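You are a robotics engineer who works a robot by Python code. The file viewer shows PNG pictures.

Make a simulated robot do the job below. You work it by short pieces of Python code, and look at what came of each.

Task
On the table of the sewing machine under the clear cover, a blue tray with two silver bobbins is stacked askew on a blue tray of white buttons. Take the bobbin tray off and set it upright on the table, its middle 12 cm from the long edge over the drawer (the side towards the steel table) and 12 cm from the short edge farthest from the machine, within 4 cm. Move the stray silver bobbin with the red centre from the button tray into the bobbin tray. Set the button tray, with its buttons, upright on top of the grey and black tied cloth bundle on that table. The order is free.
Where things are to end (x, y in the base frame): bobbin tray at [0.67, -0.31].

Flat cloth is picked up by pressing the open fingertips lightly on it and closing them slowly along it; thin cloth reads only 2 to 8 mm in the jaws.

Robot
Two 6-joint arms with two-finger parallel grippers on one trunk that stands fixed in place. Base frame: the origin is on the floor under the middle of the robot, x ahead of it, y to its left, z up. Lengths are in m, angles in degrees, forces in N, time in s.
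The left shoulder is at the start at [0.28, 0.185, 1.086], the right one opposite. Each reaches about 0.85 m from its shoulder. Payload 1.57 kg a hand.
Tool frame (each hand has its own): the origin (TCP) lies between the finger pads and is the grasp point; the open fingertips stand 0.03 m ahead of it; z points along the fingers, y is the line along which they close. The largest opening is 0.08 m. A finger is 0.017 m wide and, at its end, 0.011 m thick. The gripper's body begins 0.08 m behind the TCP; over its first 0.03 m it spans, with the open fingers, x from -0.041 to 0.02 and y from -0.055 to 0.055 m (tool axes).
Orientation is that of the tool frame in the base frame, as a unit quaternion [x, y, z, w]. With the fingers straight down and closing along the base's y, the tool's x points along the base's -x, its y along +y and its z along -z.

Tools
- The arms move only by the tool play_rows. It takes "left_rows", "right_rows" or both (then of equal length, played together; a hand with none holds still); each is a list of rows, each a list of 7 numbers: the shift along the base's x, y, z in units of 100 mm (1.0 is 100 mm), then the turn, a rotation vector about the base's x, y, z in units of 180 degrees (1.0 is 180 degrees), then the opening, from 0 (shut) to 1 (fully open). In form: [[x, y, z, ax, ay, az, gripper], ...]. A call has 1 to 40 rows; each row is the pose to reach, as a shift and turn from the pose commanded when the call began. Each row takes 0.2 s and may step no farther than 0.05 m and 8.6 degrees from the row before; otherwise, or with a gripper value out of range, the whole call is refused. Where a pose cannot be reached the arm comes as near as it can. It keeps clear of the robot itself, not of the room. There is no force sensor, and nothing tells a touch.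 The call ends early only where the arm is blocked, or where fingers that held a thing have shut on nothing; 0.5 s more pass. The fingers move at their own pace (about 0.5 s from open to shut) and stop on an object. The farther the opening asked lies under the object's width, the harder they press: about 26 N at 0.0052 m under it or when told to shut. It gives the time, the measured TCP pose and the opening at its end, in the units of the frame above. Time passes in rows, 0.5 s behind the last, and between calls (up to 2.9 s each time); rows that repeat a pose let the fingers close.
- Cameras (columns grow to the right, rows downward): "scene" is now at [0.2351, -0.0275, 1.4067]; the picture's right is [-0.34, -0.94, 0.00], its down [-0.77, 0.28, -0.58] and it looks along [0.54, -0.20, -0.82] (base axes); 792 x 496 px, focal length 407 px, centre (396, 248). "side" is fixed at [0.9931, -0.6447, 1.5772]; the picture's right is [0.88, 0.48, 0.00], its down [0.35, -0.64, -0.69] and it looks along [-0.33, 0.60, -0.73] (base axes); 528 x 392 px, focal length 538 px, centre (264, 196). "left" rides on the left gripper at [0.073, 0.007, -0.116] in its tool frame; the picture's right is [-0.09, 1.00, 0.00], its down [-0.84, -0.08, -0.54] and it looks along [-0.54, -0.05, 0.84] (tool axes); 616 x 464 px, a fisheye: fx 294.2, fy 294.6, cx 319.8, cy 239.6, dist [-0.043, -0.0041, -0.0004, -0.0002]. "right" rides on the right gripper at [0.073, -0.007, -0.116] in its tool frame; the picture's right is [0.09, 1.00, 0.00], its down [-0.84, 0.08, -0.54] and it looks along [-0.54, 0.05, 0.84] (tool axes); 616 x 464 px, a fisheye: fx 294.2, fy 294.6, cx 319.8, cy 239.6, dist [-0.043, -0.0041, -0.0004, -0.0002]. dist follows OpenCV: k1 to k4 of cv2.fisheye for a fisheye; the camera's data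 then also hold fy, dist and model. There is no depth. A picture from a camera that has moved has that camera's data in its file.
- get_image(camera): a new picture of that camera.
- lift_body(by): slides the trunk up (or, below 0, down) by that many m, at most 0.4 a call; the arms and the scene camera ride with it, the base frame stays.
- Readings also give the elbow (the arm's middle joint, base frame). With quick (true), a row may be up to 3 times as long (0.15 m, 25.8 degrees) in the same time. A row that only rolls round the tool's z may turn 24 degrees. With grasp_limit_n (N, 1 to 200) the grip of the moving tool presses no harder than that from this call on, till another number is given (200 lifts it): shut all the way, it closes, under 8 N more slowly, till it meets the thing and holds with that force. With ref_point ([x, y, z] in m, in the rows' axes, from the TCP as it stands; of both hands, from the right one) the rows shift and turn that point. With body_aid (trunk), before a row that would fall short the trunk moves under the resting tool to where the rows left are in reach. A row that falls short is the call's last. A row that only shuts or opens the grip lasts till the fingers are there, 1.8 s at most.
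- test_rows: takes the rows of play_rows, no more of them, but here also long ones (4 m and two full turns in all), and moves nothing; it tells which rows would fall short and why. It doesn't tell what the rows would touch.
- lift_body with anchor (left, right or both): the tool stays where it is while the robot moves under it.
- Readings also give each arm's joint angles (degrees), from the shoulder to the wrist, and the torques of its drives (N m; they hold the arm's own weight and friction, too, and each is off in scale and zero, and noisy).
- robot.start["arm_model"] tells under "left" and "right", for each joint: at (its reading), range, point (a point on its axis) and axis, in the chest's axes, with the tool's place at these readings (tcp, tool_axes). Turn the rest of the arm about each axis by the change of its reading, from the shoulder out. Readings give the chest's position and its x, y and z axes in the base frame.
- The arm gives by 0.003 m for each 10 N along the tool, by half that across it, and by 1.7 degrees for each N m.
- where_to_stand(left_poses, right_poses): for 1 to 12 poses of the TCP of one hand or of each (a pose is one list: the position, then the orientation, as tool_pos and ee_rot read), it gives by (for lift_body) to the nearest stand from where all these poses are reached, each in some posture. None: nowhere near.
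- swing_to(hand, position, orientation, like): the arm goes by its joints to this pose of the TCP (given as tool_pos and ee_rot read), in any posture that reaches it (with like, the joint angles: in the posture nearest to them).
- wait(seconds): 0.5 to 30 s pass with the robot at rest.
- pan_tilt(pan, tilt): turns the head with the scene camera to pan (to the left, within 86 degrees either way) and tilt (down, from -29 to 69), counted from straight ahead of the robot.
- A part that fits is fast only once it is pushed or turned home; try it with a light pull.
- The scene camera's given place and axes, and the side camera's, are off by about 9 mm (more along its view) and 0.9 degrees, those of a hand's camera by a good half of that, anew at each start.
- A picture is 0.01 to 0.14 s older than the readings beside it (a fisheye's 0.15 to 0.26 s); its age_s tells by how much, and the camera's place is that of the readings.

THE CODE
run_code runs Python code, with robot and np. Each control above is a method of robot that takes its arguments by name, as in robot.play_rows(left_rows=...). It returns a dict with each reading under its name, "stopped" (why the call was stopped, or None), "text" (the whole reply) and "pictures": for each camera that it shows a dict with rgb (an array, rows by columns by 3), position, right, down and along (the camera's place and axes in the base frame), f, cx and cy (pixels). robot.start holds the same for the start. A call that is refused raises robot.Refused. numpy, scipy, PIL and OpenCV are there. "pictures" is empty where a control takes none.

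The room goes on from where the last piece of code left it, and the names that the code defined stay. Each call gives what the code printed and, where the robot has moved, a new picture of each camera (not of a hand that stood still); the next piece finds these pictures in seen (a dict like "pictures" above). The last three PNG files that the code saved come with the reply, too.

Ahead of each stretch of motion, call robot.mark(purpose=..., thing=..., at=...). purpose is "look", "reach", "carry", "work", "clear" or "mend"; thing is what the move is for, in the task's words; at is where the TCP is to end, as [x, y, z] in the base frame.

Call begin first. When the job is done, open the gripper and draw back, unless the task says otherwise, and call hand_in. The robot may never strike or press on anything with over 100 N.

Request:
begin()

```text
The code runs in /workdir/runs/start0.
t: 0.0
left_tool_pos: [0.5497, 0.1137, 1.0569]
left_ee_rot: [0.001, 1.0, -0.001, 0.0]
left_width: 0.08
left_joint angles: [-14.7, -3.0, 0.0, 127.0, 0.0, 56.0, 14.7]
left_joint torques: [0.32, -4.39, -0.03, -5.05, 0.03, 0.08, -0.03]
left_elbow: [0.2963, 0.1787, 1.4183]
right_tool_pos: [0.5137, -0.3517, 1.0603]
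right_ee_rot: [0.0, 1.0, 0.0, -0.001]
right_width: 0.0801
right_joint angles: [35.5, -1.7, 0.0, 125.1, 0.0, 56.7, -35.5]
right_joint torques: [0.0, -6.01, 0.14, -4.94, -0.01, 0.02, 0.02]
right_elbow: [0.3005, -0.1989, 1.4142]
trunk travel left (down, up): [-0.681, 0.309]
chest position: [0.2797, -0.0002, 1.0856]
chest axes: [[1.0, 0.0, -0.0001], [0.0, 1.0, 0.0], [0.0001, 0.0, 1.0]]
head pan, tilt: [-20.1, 54.6]
at 0 s; pictures: scene, right, left, side
```

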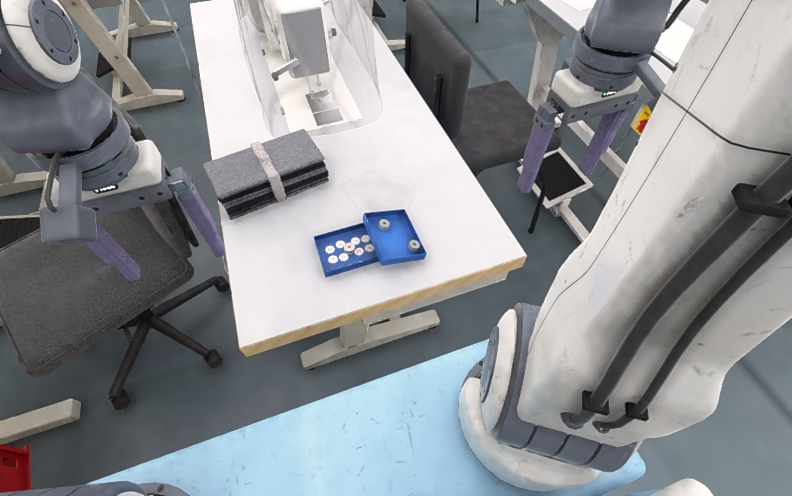

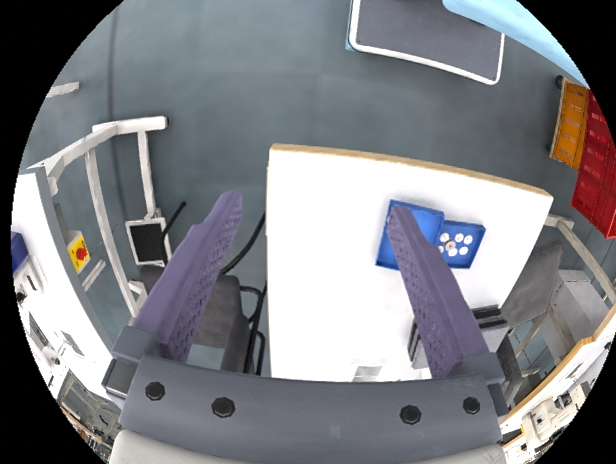

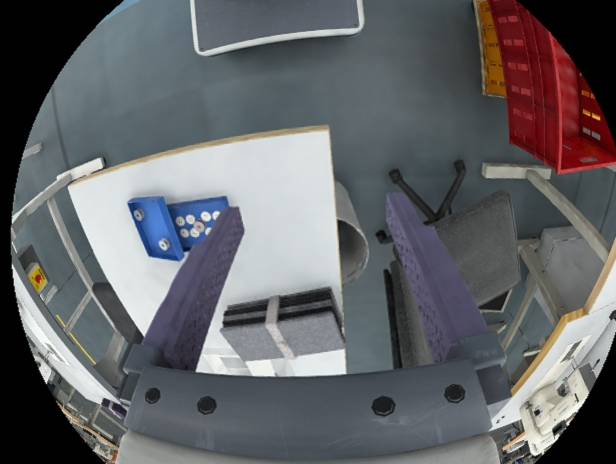

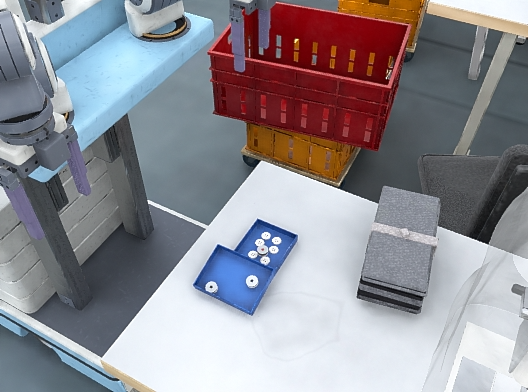

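```python
import cv2, json
from PIL import Image
S=robot.start
print(S.keys())
P=S['pictures']
for k,v in P.items():
    print(k,{a:(b if a!='rgb' else b.shape) for a,b in v.items()})
def crop(p,box,s,name):
    im=Image.fromarray(p['rgb']).crop(box); im=im.resize((im.width*s,im.height*s),Image.BICUBIC); im.save(name)
crop(P['scene'],(300,190,440,290),8,'a.png')
crop(P['side'],(180,205,310,325),8,'b.png')
crop(P['scene'],(190,115,345,230),7,'c.png')
print(S['arm_model'])
```

```text
dict_keys(['stopped', 'text', 't', 'left_tool_pos', 'left_ee_rot', 'left_width', 'left_joint angles', 'left_joint torques', 'left_elbow', 'right_tool_pos', 'right_ee_rot', 'right_width', 'right_joint angles', 'right_joint torques', 'right_elbow', 'trunk travel left (down, up)', 'chest position', 'chest axes', 'head pan, tilt', 'pictures', 'arm_model'])
scene {'position': array([ 0.2351, -0.0275,  1.4067]), 'right': array([-0.3432, -0.9393,  0.    ]), 'down': array([-0.7659,  0.2799, -0.5788]), 'along': array([ 0.5437, -0.1987, -0.8154]), 'f': 406.7, 'cx': 396.0, 'cy': 248.0, 'age_s': 0.023, 'rgb': (496, 792, 3)}
right {'position': array([ 0.4427, -0.3589,  1.1763]), 'right': array([-9.170e-02,  9.957e-01, -8.000e-04]), 'down': array([0.837 , 0.0775, 0.5418]), 'along': array([ 0.5396,  0.0491, -0.8405]), 'f': 294.2, 'cx': 319.8, 'cy': 239.6, 'fy': 294.6, 'dist': array([-0.043 , -0.0041, -0.0004, -0.0002]), 'model': 'fisheye', 'age_s': 0.237, 'rgb': (464, 616, 3)}
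left {'position': array([0.4769, 0.1204, 1.1738]), 'right': array([9.080e-02, 9.958e-01, 8.000e-04]), 'down': array([ 0.8369, -0.0768,  0.5418]), 'along': array([ 0.5396, -0.0485, -0.8405]), 'f': 294.2, 'cx': 319.8, 'cy': 239.6, 'fy': 294.6, 'dist': array([-0.043 , -0.0041, -0.0004, -0.0002]), 'model': 'fisheye', 'age_s': 0.206, 'rgb': (464, 616, 3)}
side {'position': array([ 0.9931, -0.6447,  1.5772]), 'right': array([0.8785, 0.4777, 0.    ]), 'down': array([ 0.3478, -0.6396, -0.6856]), 'along': array([-0.3275,  0.6023, -0.728 ]), 'f': 538.5, 'cx': 264.0, 'cy': 196.0, 'age_s': 0.113, 'rgb': (392, 528, 3)}
{'left': {'at': [-14.72, -3.03, 0.0, 127.05, 0.0, 55.98, 14.72], 'range': [[-112.0, 112.0], [-18.0, 155.0], [0.0, 0.0], [2.0, 147.0], [-164.0, 164.0], [-115.0, 115.0], [-172.0, 172.0]], 'point': [[-0.0001, 0.185, -0.0999], [-0.0001, 0.185, 0.0001], [-0.0051, 0.1864, 0.0986], [0.0174, 0.1804, 0.3301], [0.1113, 0.1557, 0.3074], [0.2702, 0.114, 0.1965], [0.2702, 0.114, 0.1265]], 'axis': [[-0.0001, 0.0, 1.0], [0.2542, 0.9672, 0.0], [0.0, 0.0, 0.0], [0.2542, 0.9672, 0.0], [-0.8017, 0.2107, 0.5594], [0.2542, 0.9672, 0.0], [-0.0001, 0.0, 1.0]], 'slides': [False, False, False, False, False, False, False], 'tcp': [0.2702, 0.114, -0.0285], 'tool_axes': [[-1.0, 0.0, -0.0001], [0.0, 1.0, 0.0], [0.0001, 0.0, -1.0]]}, 'right': {'at': [35.48, -1.71, 0.0, 125.05, -0.01, 56.67, -35.48], 'range': [[-112.0, 112.0], [-18.0, 155.0], [0.0, 0.0], [2.0, 147.0], [-164.0, 164.0], [-115.0, 115.0], [-172.0, 172.0]], 'point': [[-0.0001, -0.185, -0.0999], [-0.0001, -0.185, 0.0001], [-0.0025, -0.1833, 0.0987], [0.0208, -0.1999, 0.3296], [0.1001, -0.2564, 0.308], [0.2349, -0.3525, 0.1991], [0.2349, -0.3525, 0.1291]], 'axis': [[0.0001, 0.0, -1.0], [0.5804, 0.8143, 0.0], [0.0, 0.0, 0.0], [0.5804, 0.8143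, 0.0], [0.6803, -0.4848, -0.5497], [0.5803, 0.8144, -0.0001], [-0.0002, 0.0, -1.0]], 'slides': [False, False, False, False, False, False, False], 'tcp': [0.2349, -0.3525, -0.0259], 'tool_axes': [[-1.0, -0.0001, 0.0002], [-0.0001, 1.0, 0.0], [-0.0002, 0.0, -1.0]]}}
at 0 s; pictures: a.png, b.png, c.png
```

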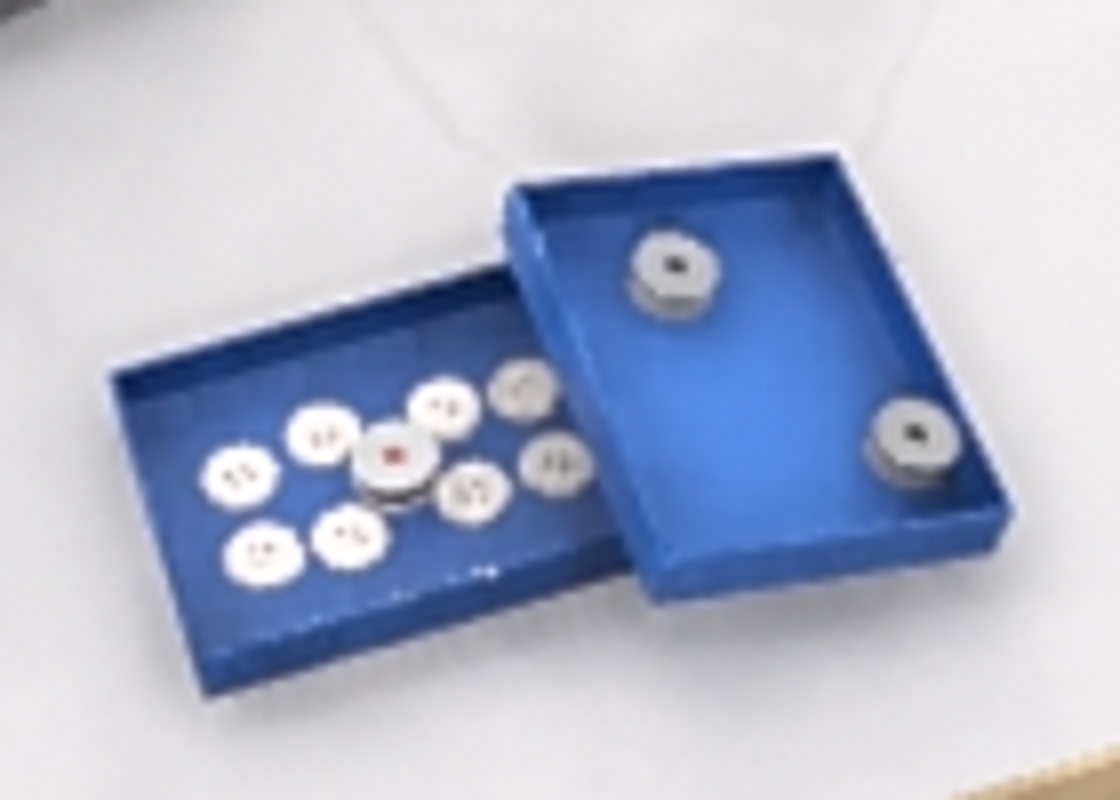

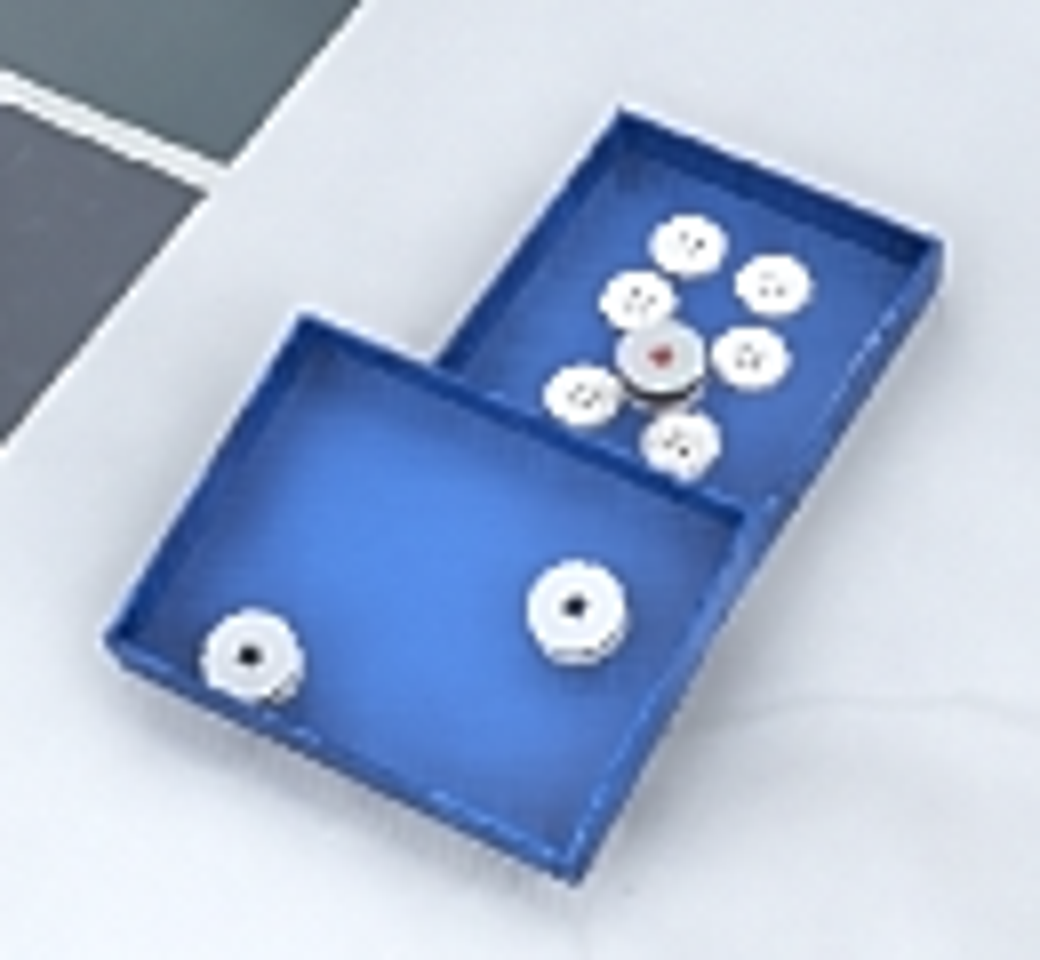

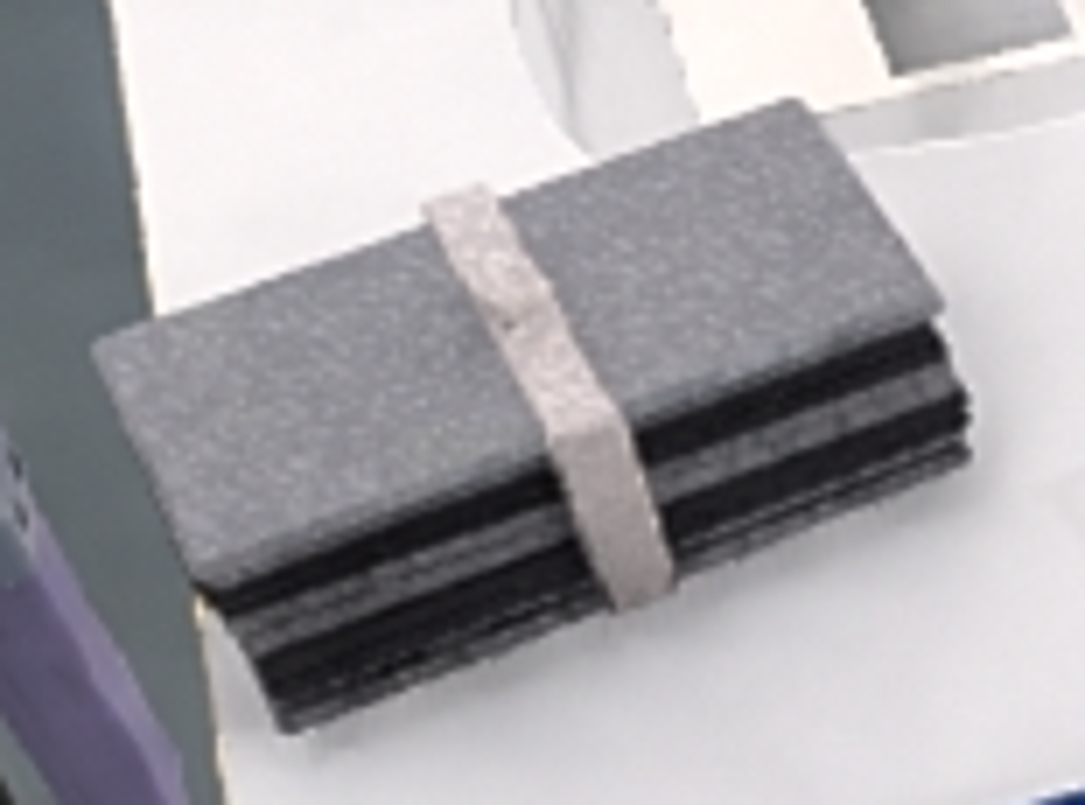

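```python
crop(P['right'],(365,185,500,285),8,'a.png')
crop(P['left'],(115,180,250,280),8,'b.png')
crop(P['side'],(340,170,460,330),6,'c.png')
```

```text
at 0 s; pictures: a.png, b.png, c.png
```

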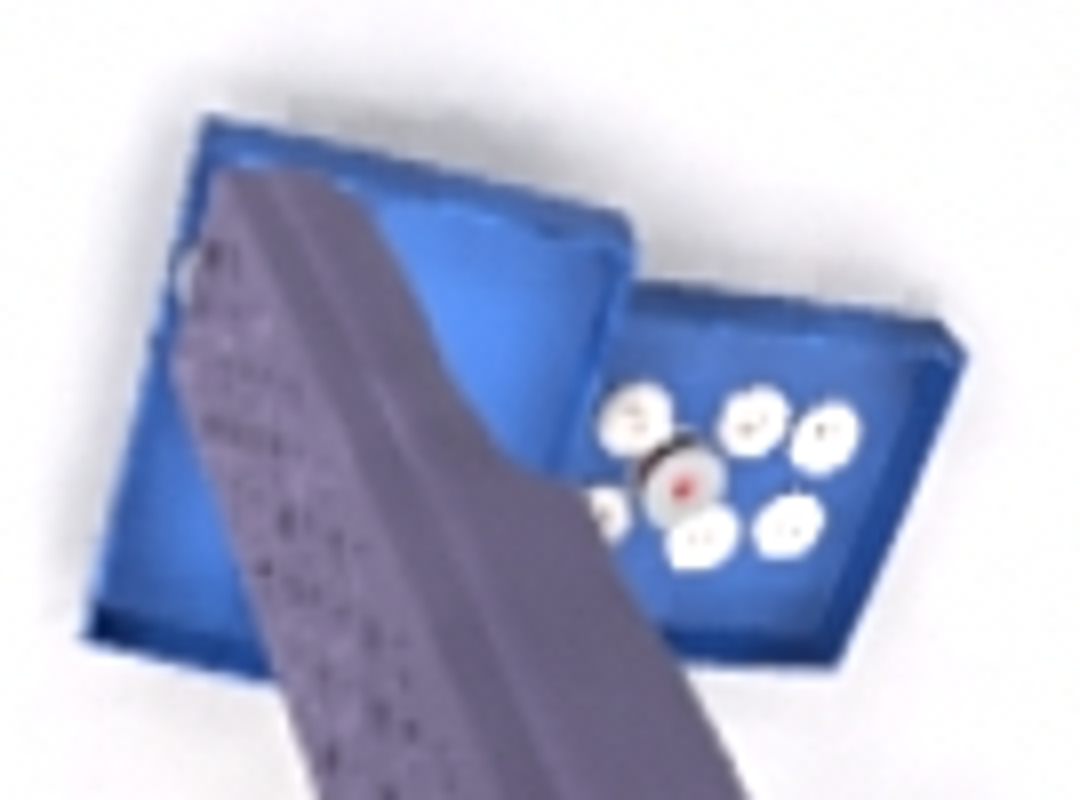

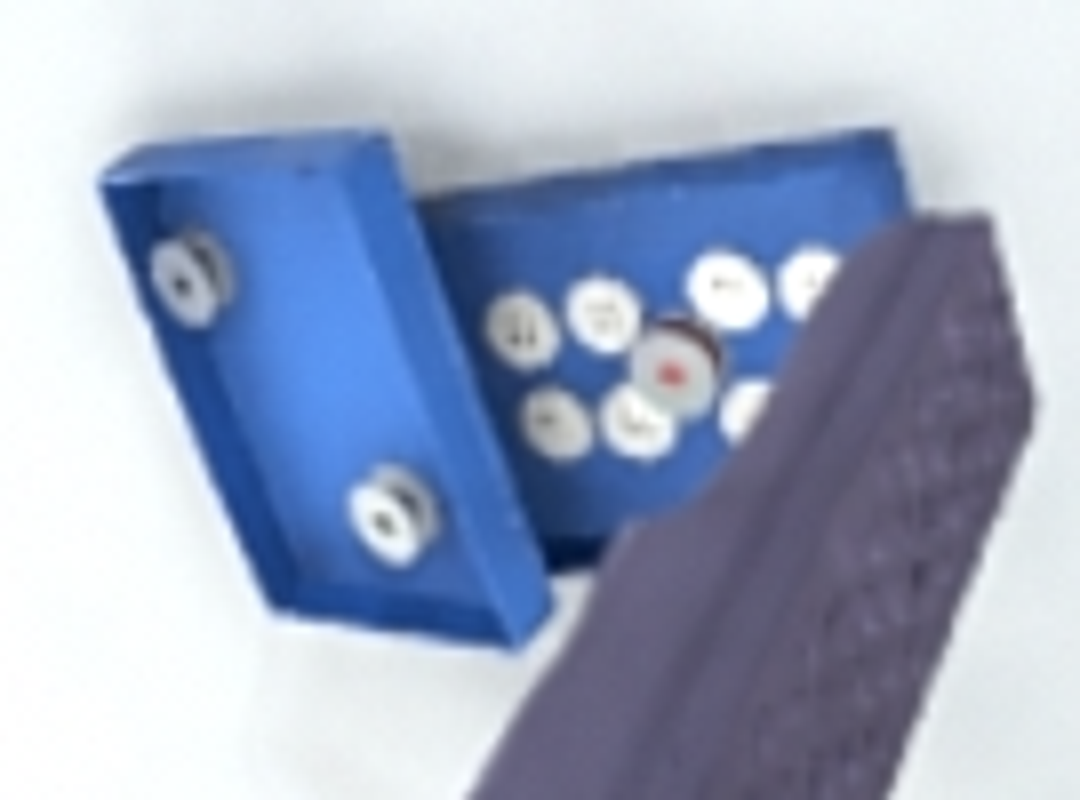

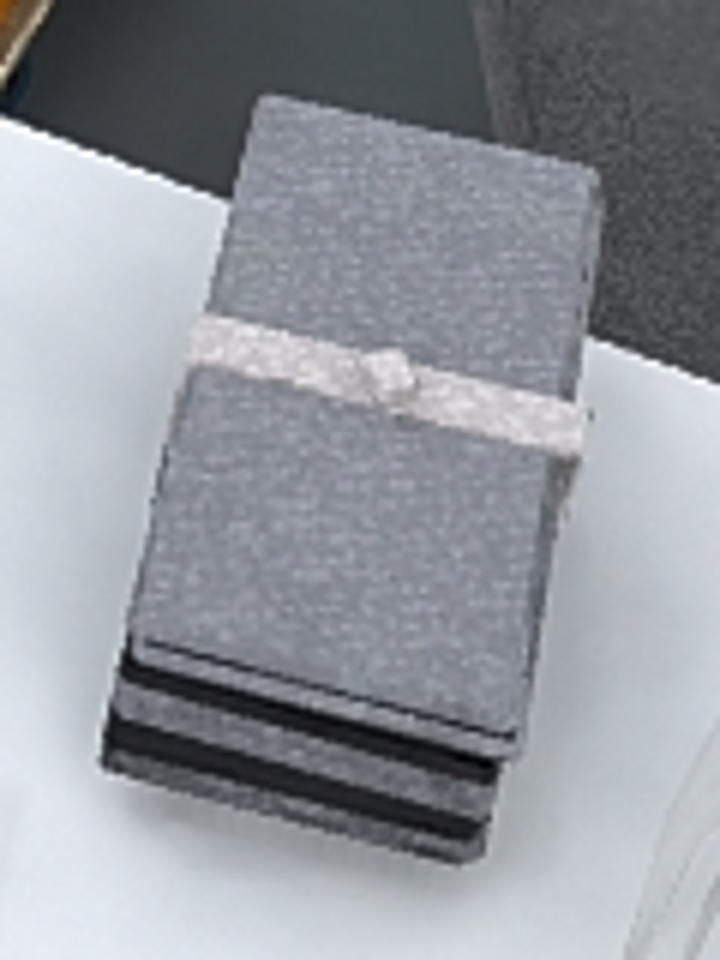

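```python
def tiles(items,name,s=10,r=14):
    ims=[]
    for p,(u,v) in items:
        im=Image.fromarray(p['rgb']).crop((u-r,v-r,u+r,v+r)).resize((2*r*s,2*r*s),Image.BICUBIC); ims.append(np.array(im))
    while len(ims)%4: ims.append(np.zeros_like(ims[0]))
    Image.fromarray(np.vstack([np.hstack(ims[i:i+4]) for i in range(0,len(ims),4)])).save(name)
tiles([(P['scene'],(240,348)),(P['side'],(262,161)),(P['left'],(329,128)),(P['right'],(553,197)),
       (P['scene'],(526,257)),(P['side'],(101,360)),(P['left'],(68,185)),(P['right'],(271,149))],'a.png')
crop(P['left'],(205,275,360,375),7,'b.png')
```

```text
at 0 s; pictures: a.png, b.png
```

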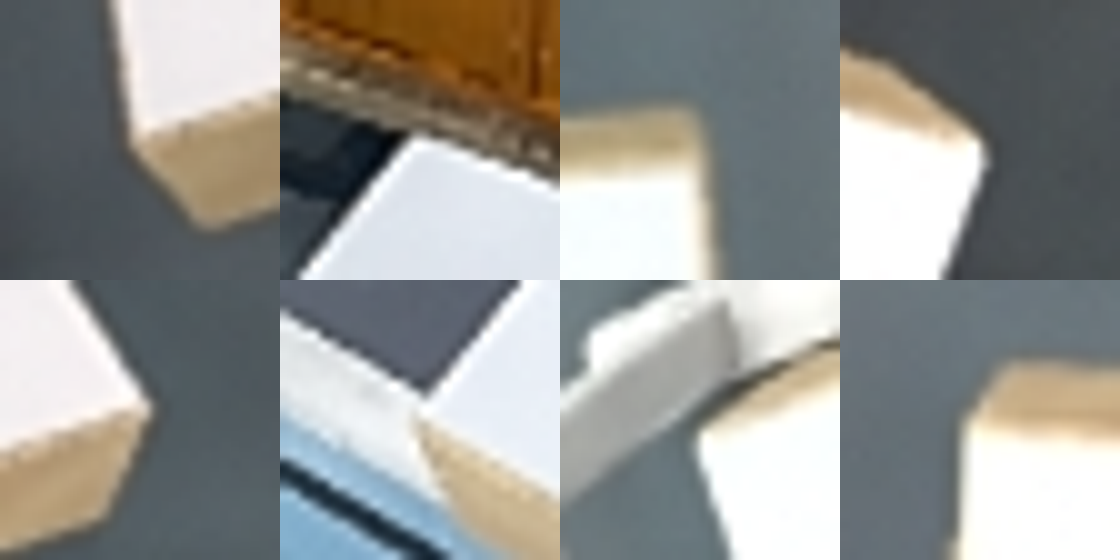

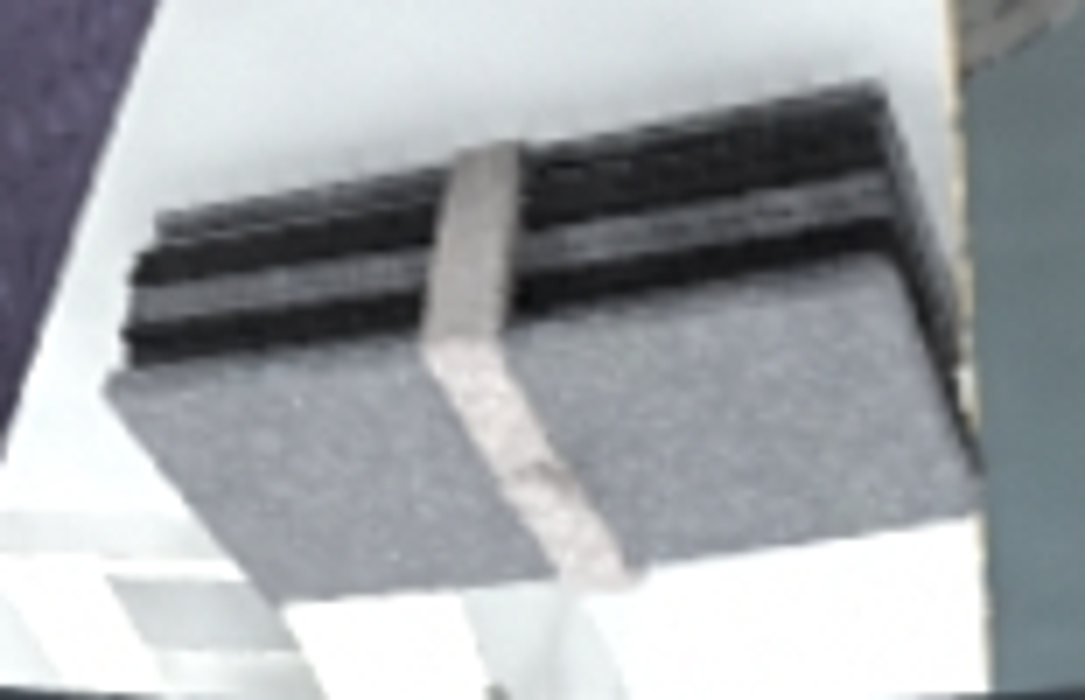

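```python
from scipy.spatial.transform import Rotation as R
from scipy.optimize import least_squares
def camRT(p,d=None):
    M=np.array([p['right'],p['down'],p['along']]).T.astype(float); t=np.array(p['position'],float)
    if d is not None:
        t=t+M@d[:3]; M=M@R.from_rotvec(d[3:6]).as_matrix()
    return M,t
def proj(p,X,d=None):
    M,t=camRT(p,d); c=(np.atleast_2d(X)-t)@M
    if p.get('model')=='fisheye':
        r=np.hypot(c[:,0],c[:,1]); th=np.arctan2(r,c[:,2]); k=p['dist']
        td=th*(1+k[0]*th**2+k[1]*th**4+k[2]*th**6+k[3]*th**8)
        o=np.c_[p['cx']+p['f']*td*c[:,0]/r,p['cy']+p['fy']*td*c[:,1]/r]
    else: o=np.c_[p['cx']+p['f']*c[:,0]/c[:,2],p['cy']+p['f']*c[:,1]/c[:,2]]
    return o if np.ndim(X)>1 else o[0]
def ray(p,uv,d=None):
    M,t=camRT(p,d); x=(uv[0]-p['cx'])/p['f']; y=(uv[1]-p['cy'])/p.get('fy',p['f'])
    if p.get('model')=='fisheye':
        td=np.hypot(x,y); th=td; k=p['dist']
        for _ in range(20): th=td/(1+k[0]*th**2+k[1]*th**4+k[2]*th**6+k[3]*th**8)
        v=np.array([np.sin(th)*x/td,np.sin(th)*y/td,np.cos(th)])
    else: v=np.array([x,y,1.]); v/=np.linalg.norm(v)
    return t,M@v
def onz(p,uv,z,d=None):
    t,v=ray(p,uv,d); return t+v*(z-t[2])/v[2]
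def tri(rs):
    A=np.zeros((3,3));b=np.zeros(3)
    for t,v in rs:
        Q=np.eye(3)-np.outer(v,v);A+=Q;b+=Q@t
    return np.linalg.solve(A,b)
V={k:(k,P[k]) for k in P}
def mk(view,x0,y0,s): return lambda u,v:(view,(x0+u/s,y0+v/s))
sc=mk('scene',300,190,8); si=mk('side',180,205,8); le=mk('left',115,180,8); ri=mk('right',365,185,8)
sc2=mk('scene',190,115,7); si2=mk('side',340,170,6); le2=mk('left',205,275,7)
OBS={
'A':[sc(512,187),si(746,515),le(515,652)],
'B':[sc(838,152),si(574,870),le(272,610),ri(80,638)],
'C':[sc(1012,510),si(103,635),le(100,182)],
'D':[si(303,311),le(340,168),ri(635,245)],
'b1':[sc(676,265),si(574,606),le(383,523)],
'b2':[sc(916,433),si(249,655),le(180,285)],
'red':[sc(395,456),si(661,356),le(671,374),ri(683,487)],
'E':[sc(109,372),si(944,243),ri(838,668)],
'F':[si(622,107),ri(968,352)],
'Fb':[sc(207,698),le(892,127),ri(940,318)],
'Db':[sc(655,604),le(385,132),ri(622,212)],
'Cb':[sc(996,550),le(140,145),ri(207,115)],
'k1':[sc(264,554),si(689,245),ri(826,435)],
'k2':[sc(239,476),si(773,285),ri(789,527)],
'k3':[sc(350,536),si(638,300),le(727,290),ri(755,422)],
'k4':[sc(323,434),si(750,358)],
'k5':[sc(472,492),si(582,396),le(603,314),ri(636,419)],
'k6':[sc(444,407),si(680,443),le(638,424)],
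'k7':[sc(556,464),le(521,329)],
'k8':[sc(524,389),le(555,425)],
'TL':[('scene',(239.3,348.2)),('side',(261.3,160.3)),('left',(329.6,131)),('right',(553.8,197.8))],
'TR':[('scene',(527,255.5)),('side',(100.4,359.7)),('left',(67.7,186.3)),('right',(269.7,149.3))],
'U1':[sc2(88,342),si2(603,168),le2(985,512)],
'U2':[sc2(797,93),si2(520,735),le2(283,605)],
'U3':[sc2(945,300),si2(135,635),le2(105,385)],
'U4':[sc2(200,580),si2(258,92),le2(895,262)],
'knot':[sc2(515,295),si2(388,372),le2(545,490)],
}
CAMS=['scene','side','left','right']
SIG={'scene':(0.006,0.0095),'side':(0.006,0.0095),'left':(0.003,0.0055),'right':(0.003,0.0055)}
def BA(OBS,extra=None,px=0.5):
    names=list(OBS)
    X0=np.array([tri([ray(V[v][1],uv) for v,uv in OBS[n]]) for n in names])
    def res(x):
        D={c:x[6*i:6*i+6] for i,c in enumerate(CAMS)}; X=dict(zip(names,x[24:].reshape(-1,3))); r=[]
        for c in CAMS: r+=list(D[c][:3]/SIG[c][0])+list(D[c][3:]/SIG[c][1])
        for n in names:
            for v,uv in OBS[n]: r+=list((proj(V[v][1],X[n],D[V[v][0]])-uv)/px)
        if extra: r+=extra(X,D)
        return np.array(r)
    s=least_squares(res,np.r_[np.zeros(24),X0.ravel()],loss='soft_l1',f_scale=2)
    x=s.x; C=np.linalg.inv(s.jac.T@s.jac); sd=np.sqrt(np.diag(C))[24:].reshape(-1,3)
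    D={c:x[6*i:6*i+6] for i,c in enumerate(CAMS)}; X=dict(zip(names,x[24:].reshape(-1,3)))
    for i,n in enumerate(names): print(n,X[n].round(4),sd[i].round(4),[float(np.linalg.norm(proj(V[v][1],X[n],D[V[v][0]])-uv).round(1)) for v,uv in OBS[n]])
    for c in CAMS: print(c,(D[c][:3]*1000).round(1),np.degrees(D[c][3:]).round(2))
    return X,D
def ex(X,D):
    ks=[X['k%d'%i][2] for i in range(1,9)]
    return [(X['TL'][2]-X['TR'][2])/0.001]+[(k-np.mean(ks))/0.0005 for k in ks]
X,D=BA(OBS,ex)
for a,b in ['AB','BC','CD','DA','EF']: print(a,b,np.linalg.norm(X[a]-X[b]))
```

```text
A [ 0.7359 -0.1497  0.8045] [0.0031 0.0026 0.004 ] [0.6, 0.5, 0.4]
B [ 0.7377 -0.2341  0.7805] [0.0031 0.0026 0.0041] [0.3, 0.5, 0.5, 0.4]
C [ 0.6193 -0.233   0.7833] [0.0028 0.0026 0.0041] [0.1, 0.4, 0.6]
D [ 0.6193 -0.1488  0.8041] [0.0027 0.0025 0.0039] [0.3, 0.1, 0.3]
b1 [ 0.7092 -0.1815  0.7911] [0.003  0.0026 0.004 ] [0.1, 0.0, 0.1]
b2 [ 0.6489 -0.221   0.7812] [0.0028 0.0026 0.0041] [0.1, 0.1, 0.1]
red [ 0.6877 -0.1027  0.7778] [0.0029 0.0025 0.0041] [0.2, 0.1, 0.3, 0.2]
E [ 0.7323 -0.0433  0.7819] [0.0031 0.0027 0.0042] [0.3, 0.2, 0.4]
F [ 0.6442 -0.0428  0.7821] [0.0028 0.0029 0.0044] [0.2, 0.2]
Fb [ 0.6436 -0.0436  0.7675] [0.0029 0.0026 0.0042] [0.1, 0.2, 0.2]
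Db [ 0.6195 -0.1456  0.7887] [0.0027 0.0025 0.004 ] [0.2, 0.1, 0.1]
Cb [ 0.6189 -0.2295  0.7685] [0.0028 0.0025 0.0042] [0.2, 0.1, 0.1]
k1 [ 0.675  -0.0659  0.7719] [0.0029 0.0026 0.0041] [0.1, 0.2, 0.2]
k2 [ 0.6992 -0.0666  0.772 ] [0.003  0.0026 0.0041] [0.3, 0.2, 0.3]
k3 [ 0.6728 -0.0867  0.7721] [0.0029 0.0026 0.0041] [0.1, 0.1, 0.3, 0.2]
k4 [ 0.7042 -0.0887  0.7719] [0.003  0.0026 0.0041] [0.2, 0.2]
k5 [ 0.6749 -0.1176  0.772 ] [0.0029 0.0025 0.0041] [0.2, 0.1, 0.3, 0.3]
k6 [ 0.7017 -0.1185  0.7719] [0.003  0.0026 0.0041] [0.1, 0.2, 0.0]
k7 [ 0.6757 -0.1391  0.772 ] [0.0029 0.0026 0.0041] [0.2, 0.2]
k8 [ 0.6999 -0.1388  0.772 ] [0.0031 0.0026 0.0041] [0.3, 0.3]
TL [0.5612 0.125  0.7653] [0.0027 0.0031 0.0044] [0.2, 0.4, 0.4, 0.1]
TR [ 0.5593 -0.4175  0.7652] [0.0028 0.0031 0.0043] [0.5, 0.2, 0.6, 0.4]
U1 [0.9479 0.1259 0.8361] [0.0041 0.0035 0.0039] [0.3, 0.2, 0.5]
U2 [ 0.9879 -0.0909  0.8347] [0.0042 0.003  0.004 ] [0.4, 0.5, 0.9]
U3 [ 0.8827 -0.1109  0.8338] [0.0036 0.0028 0.0039] [0.6, 0.6, 0.2]
U4 [0.8406 0.1062 0.8363] [0.0036 0.0032 0.0038] [0.5, 0.1, 0.4]
knot [0.9161 0.0071 0.8435] [0.0038 0.003  0.0038] [0.5, 0.2, 0.6]
scene [ 7.1 -2.  -3.2] [-0.04 -0.22 -0.02]
side [-3.4 -2.  -4.7] [ 0.19 -0.16  0.16]
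left [-0.6  0.1 -0. ] [-0.06 -0.22  0.13]
right [ 2.9 -0.1  2.7] [ 0.1   0.06 -0.21]
A B 0.08773538248833518
B C 0.11842483397814056
C D 0.08674670317019927
D A 0.11658772619761885
E F 0.08806001114246276
at 0 s; pictures: none, as the robot has not moved
```

```python
def toolT(r,h): return R.from_quat(r[h+'_ee_rot']).as_matrix(),np.array(r[h+'_tool_pos'])
def over(p,box,s,name,pts=(),lines=(),d=None):
    im=Image.fromarray(p['rgb']).crop(box); im=np.array(im.resize((im.width*s,im.height*s),Image.BICUBIC))
    f=lambda X:tuple(int(round(a)) for a in (proj(p,np.array(X,float),d)-box[:2])*s)
    for X_ in pts: cv2.drawMarker(im,f(X_),(255,0,0),cv2.MARKER_CROSS,12,1)
    for L in lines:
        L=np.array(L,float)
        for a,b in zip(L[:-1],L[1:]):
            q=[f(a+(b-a)*t) for t in np.linspace(0,1,12)]
            for u,v in zip(q[:-1],q[1:]): cv2.line(im,u,v,(255,160,0),1,cv2.LINE_AA)
    Image.fromarray(im).save(name)
M,t=toolT(S,'right')
tips=[t+M@np.array([x,y,z]) for x in(-.0085,.0085) for y in (-.051,-.04,.04,.051) for z in (0.03,)]+[t+M@np.array([x,y,0]) for x in(-.0085,.0085) for y in (-.04,.04)]
over(P['right'],(170,170,470,320),5,'a.png',tips)
M,t=toolT(S,'left')
tips=[t+M@np.array([x,y,z]) for x in(-.0085,.0085) for y in (-.051,-.04,.04,.051) for z in (0.03,)]+[t+M@np.array([x,y,0]) for x in(-.0085,.0085) for y in (-.04,.04)]
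over(P['left'],(170,170,470,320),5,'b.png',tips)
crop(P['scene'],(180,0,560,300),3,'c.png')
for uv in [(310,137),(380,118),(275,135)]: print(onz(P['scene'],uv,0.765,D['scene']))
R0=R.from_quat([0,1,0,0])
for pos,yaw in [([0.869,-0.0625,0.87],-79.5),([0.869,-0.0625,0.92],-79.5)]:
    print(robot.where_to_stand(right_poses=[pos+list((R.from_euler('z',yaw,degrees=True)*R0).as_quat())])['text'])
```

```text
[ 1.04328881 -0.10535053  0.765     ]
[ 1.05395689 -0.28728236  0.765     ]
[ 1.0797909  -0.02722487  0.765     ]
by: None
by: None
at 0 s; pictures: scene, side, a.png, b.png, c.png
```

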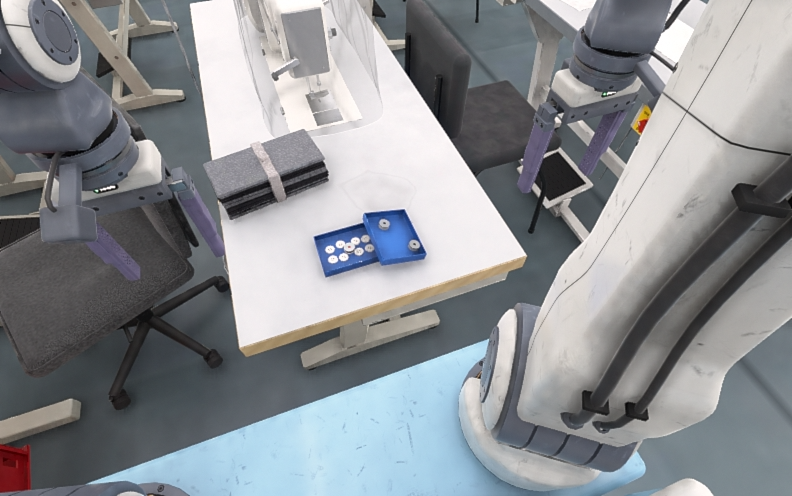

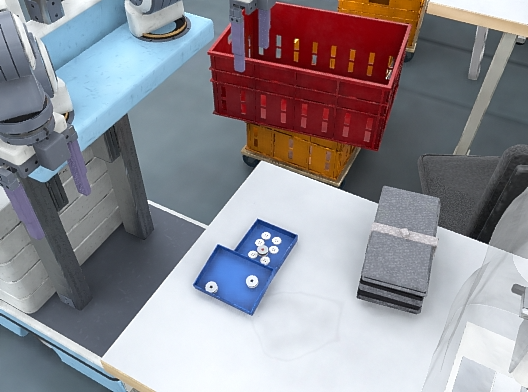

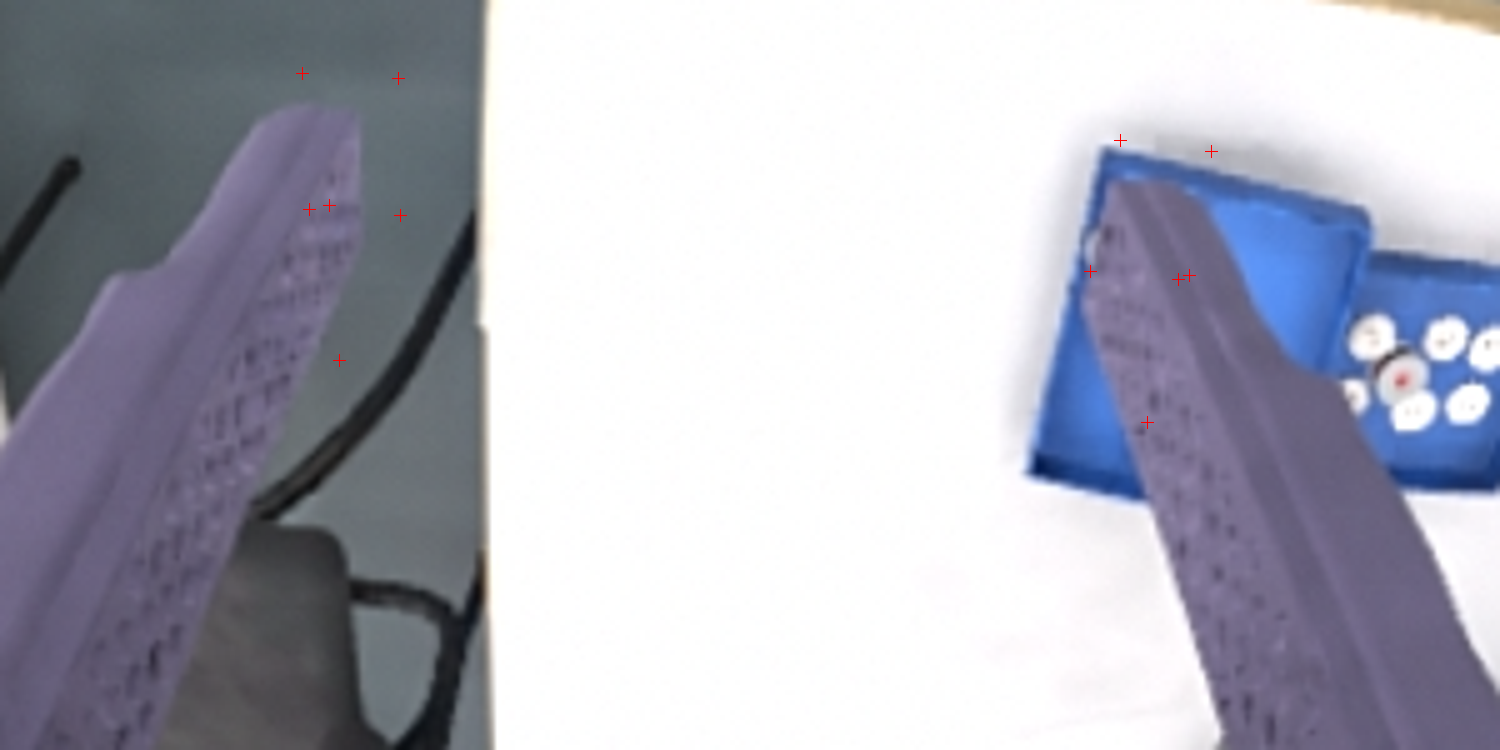

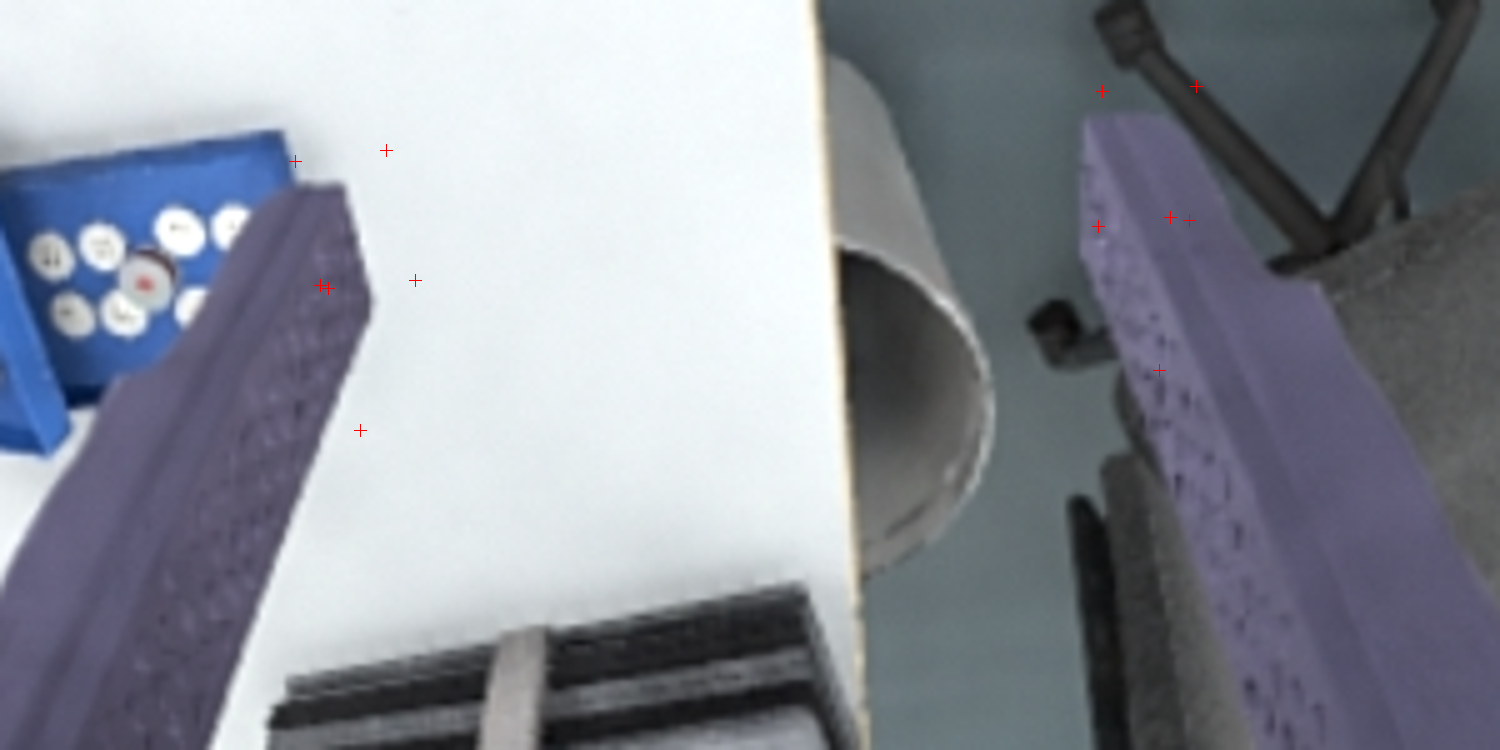

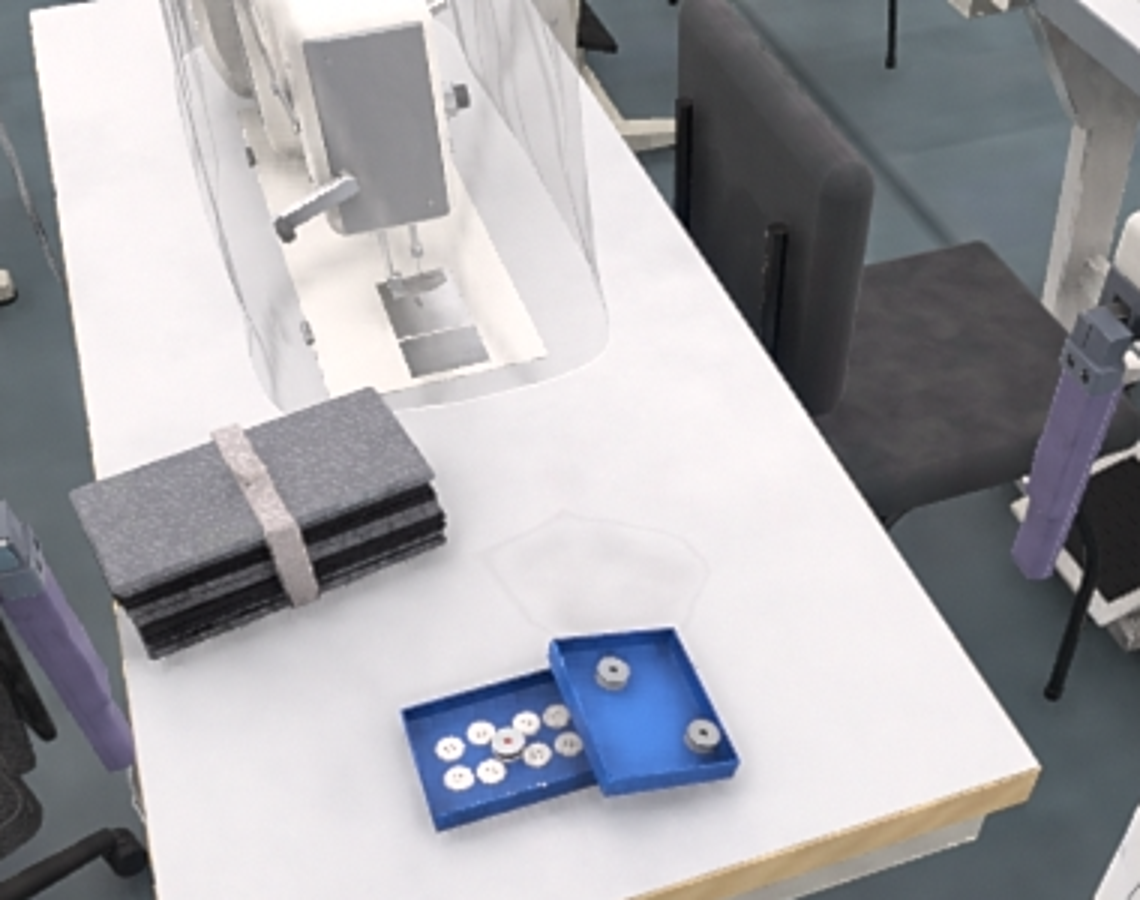

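```python
Rz=lambda a:R.from_euler('z',a,degrees=True); Rx=lambda a:R.from_euler('x',a,degrees=True); Ry=lambda a:R.from_euler('y',a,degrees=True)
CMD={h:(np.array(S[h+'_tool_pos']),R.from_quat(S[h+'_ee_rot'])) for h in('left','right')}
def row(h,p,Rr,w):
    p0,r0=CMD[h]; return list((np.array(p)-p0)*10)+list((Rr*r0.inv()).as_rotvec()/np.pi)+[float(np.clip(w/0.08,0,1))]
def tst(h,poses):
    return robot.test_rows(**{h+'_rows':[row(h,p,r,0.02) for p,r in poses]})['text']
print(1,tst('left',[([0.688,-0.043,0.80],R0),([0.72,-0.03,0.90],Rz(20)*R0),([0.847,0.0555,0.90],Rz(100.5)*R0),([0.847,0.0555,0.868],Rz(100.5)*R0)]))
print(2,tst('right',[([0.688,-0.161,0.80],R0),([0.869,-0.0625,0.87],Rz(-79.5)*R0)]))
print(3,tst('left',[([0.688,-0.043,0.80],Ry(-15)*R0),([0.897,0.103,0.90],Rz(10.5)*Ry(-15)*R0),([0.897,0.103,0.868],Rz(10.5)*Ry(-15)*R0)]))
print(4,tst('right',[([0.678,-0.17,0.88],Rx(15)*R0),([0.678,-0.154,0.822],Rx(15)*R0),([0.672,-0.265,0.80],R0),([0.688,-0.103,0.80],R0)]))
```

```text
1 every row is in reach
2 every row is in reach
3 every row is in reach
4 every row is in reach
at 0 s; pictures: scene, side
```

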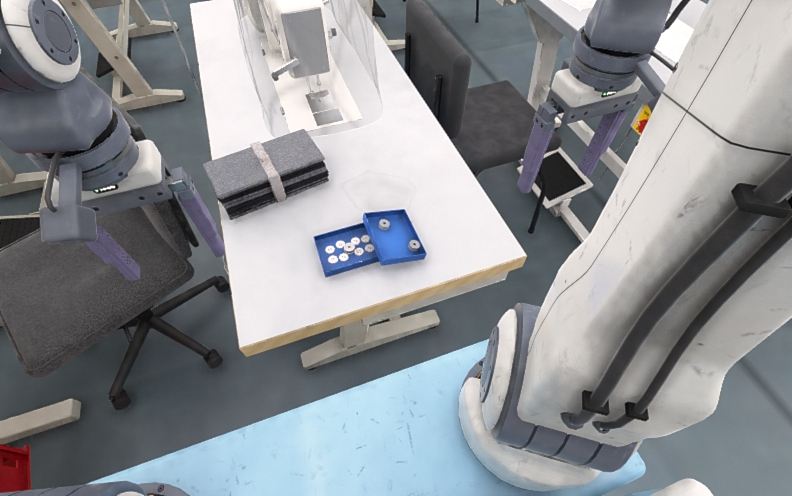

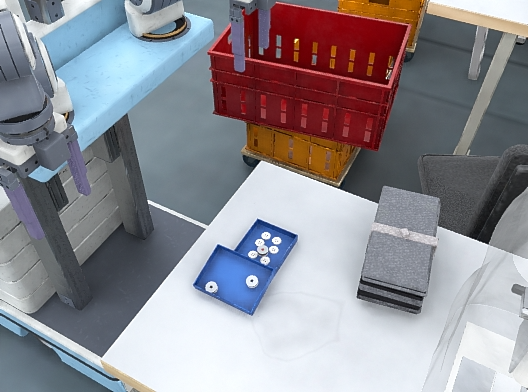

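```python
from scipy.spatial.transform import Slerp
from scipy.special import comb
WID={'left':0.08,'right':0.08}
def ease(u): return u*u*(3-2*u)
def bez(pts,s):
    pts=np.array(pts,float); n=len(pts)-1
    return sum(comb(n,i)*s**i*(1-s)**(n-i)*pts[i] for i in range(n+1))
def seg(start,ctrl,r1,w1,n,rs=(0,1),ws=(0,1)):
    p0,r0,w0=start; sl=Slerp([0,1],R.concatenate([r0,r1])); out=[]
    for i in range(1,n+1):
        s=ease(i/n); f=lambda a:float(np.clip((s-a[0])/(a[1]-a[0]),0,1))
        out.append((bez([p0]+list(ctrl),s),sl(f(rs)),w0+(w1-w0)*f(ws)))
    return out
def cur(h): return (CMD[h][0],CMD[h][1],WID[h])
LOG=[]
def play(h,path,**kw):
    r=robot.play_rows(**{h+'_rows':[row(h,*q) for q in path]},**kw)
    CMD[h]=(np.array(path[-1][0]),path[-1][1]); WID[h]=path[-1][2]
    print('stopped',r['stopped'],'t',r['t'],'cmd',CMD[h][0].round(4),'pos',r[h+'_tool_pos'],'rot err',np.degrees((R.from_quat(r[h+'_ee_rot'])*CMD[h][1].inv()).as_rotvec()).round(2),'w',r[h+'_width'])
    print('q',r[h+'_joint angles'],'tau',r[h+'_joint torques'],'chest',r['chest position'])
    LOG.append(r); return r
rim=np.array([0.6776,-0.1503,0.8042]); Rg=Rx(14.8)*R0; nrm=-Rg.apply([0,0,1])
pre=rim+nrm*0.065
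robot.mark(purpose='reach',thing='bobbin tray',at=list(rim+nrm*0.02))
path=seg(cur('right'),[pre+nrm*0.11,pre],Rg,0.024,13)
r=play('right',path)
```

```text
stopped None t 3.2 cmd [ 0.6776 -0.1669  0.867 ] pos [0.6794, -0.1683, 0.8662] rot err [-0.1  -0.11 -0.01] w 0.0244
q [5.8, 37.9, 0.0, 113.5, 27.8, 33.1, -29.9] tau [0.44, -12.44, 0.1, -3.35, 0.2, 0.07, -0.03] chest [0.2797, -0.0002, 1.0856]
at 3 s; pictures: scene, right, side
```

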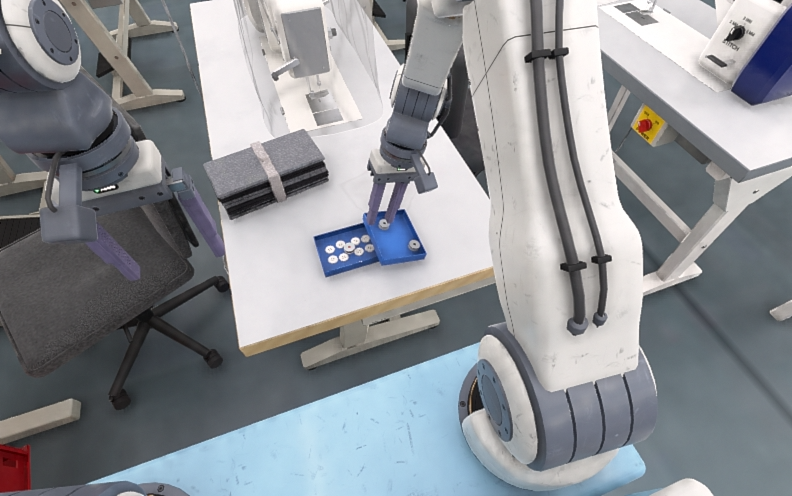

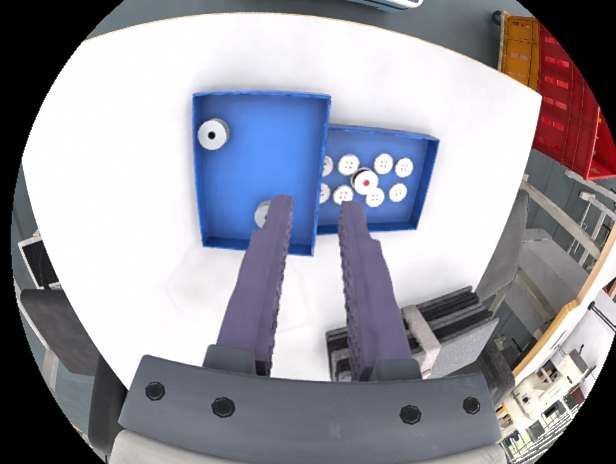

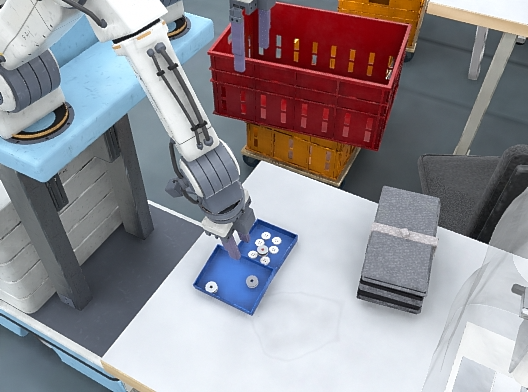

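```python
P1=dict(seen); V['r1']=('right',P1['right']); r1=r
print(P1['right']['position'])
M,t=toolT(r,'right')
def tipP(r,h,z=0.03):
    M,t=toolT(r,h); w=r[h+'_width']/2
    return [t+M@np.array([x,y,z]) for y in(-w,w) for x in(.0085,-.0085)]
over(P1['right'],(180,80,450,270),6,'a.png',[],d=D['right'])
over(P1['side'],(200,210,280,280),12,'b.png',tipP(r,'right'),d=D['side'])
over(P1['scene'],(350,170,430,240),12,'c.png',tipP(r,'right'),d=D['scene'])
for n in X: print(n,((proj(P1['right'],X[n],D['right'])-(180,80))*6).round())
print(((proj(P1['right'],np.array(tipP(r,'right')),D['right'])-(180,80))*6).round())
```

```text
[ 0.605  -0.2032  0.9777]
A [ 774. 1052.]
B [116. 998.]
C [54. 78.]
D [879.  88.]
b1 [509. 825.]
b2 [163. 325.]
red [1103.  611.]
E [1407.  894.]
F [1548.  352.]
Fb [1488.  320.]
Db [867.  78.]
Cb [105.  62.]
k1 [1335.  519.]
k2 [1299.  673.]
k3 [1210.  497.]
k4 [1158.  703.]
k5 [996. 503.]
k6 [964. 689.]
k7 [837. 506.]
k8 [821. 678.]
TL [2168.   87.]
TR [-986.  -40.]
U1 [1768. 1679.]
U2 [ 978. 1990.]
U3 [ 965. 1791.]
U4 [1915. 1421.]
knot [1469. 1772.]
[[657. 678.]
 [649. 843.]
 [929. 701.]
 [907. 864.]]
at 3 s; pictures: a.png, b.png, c.png
```

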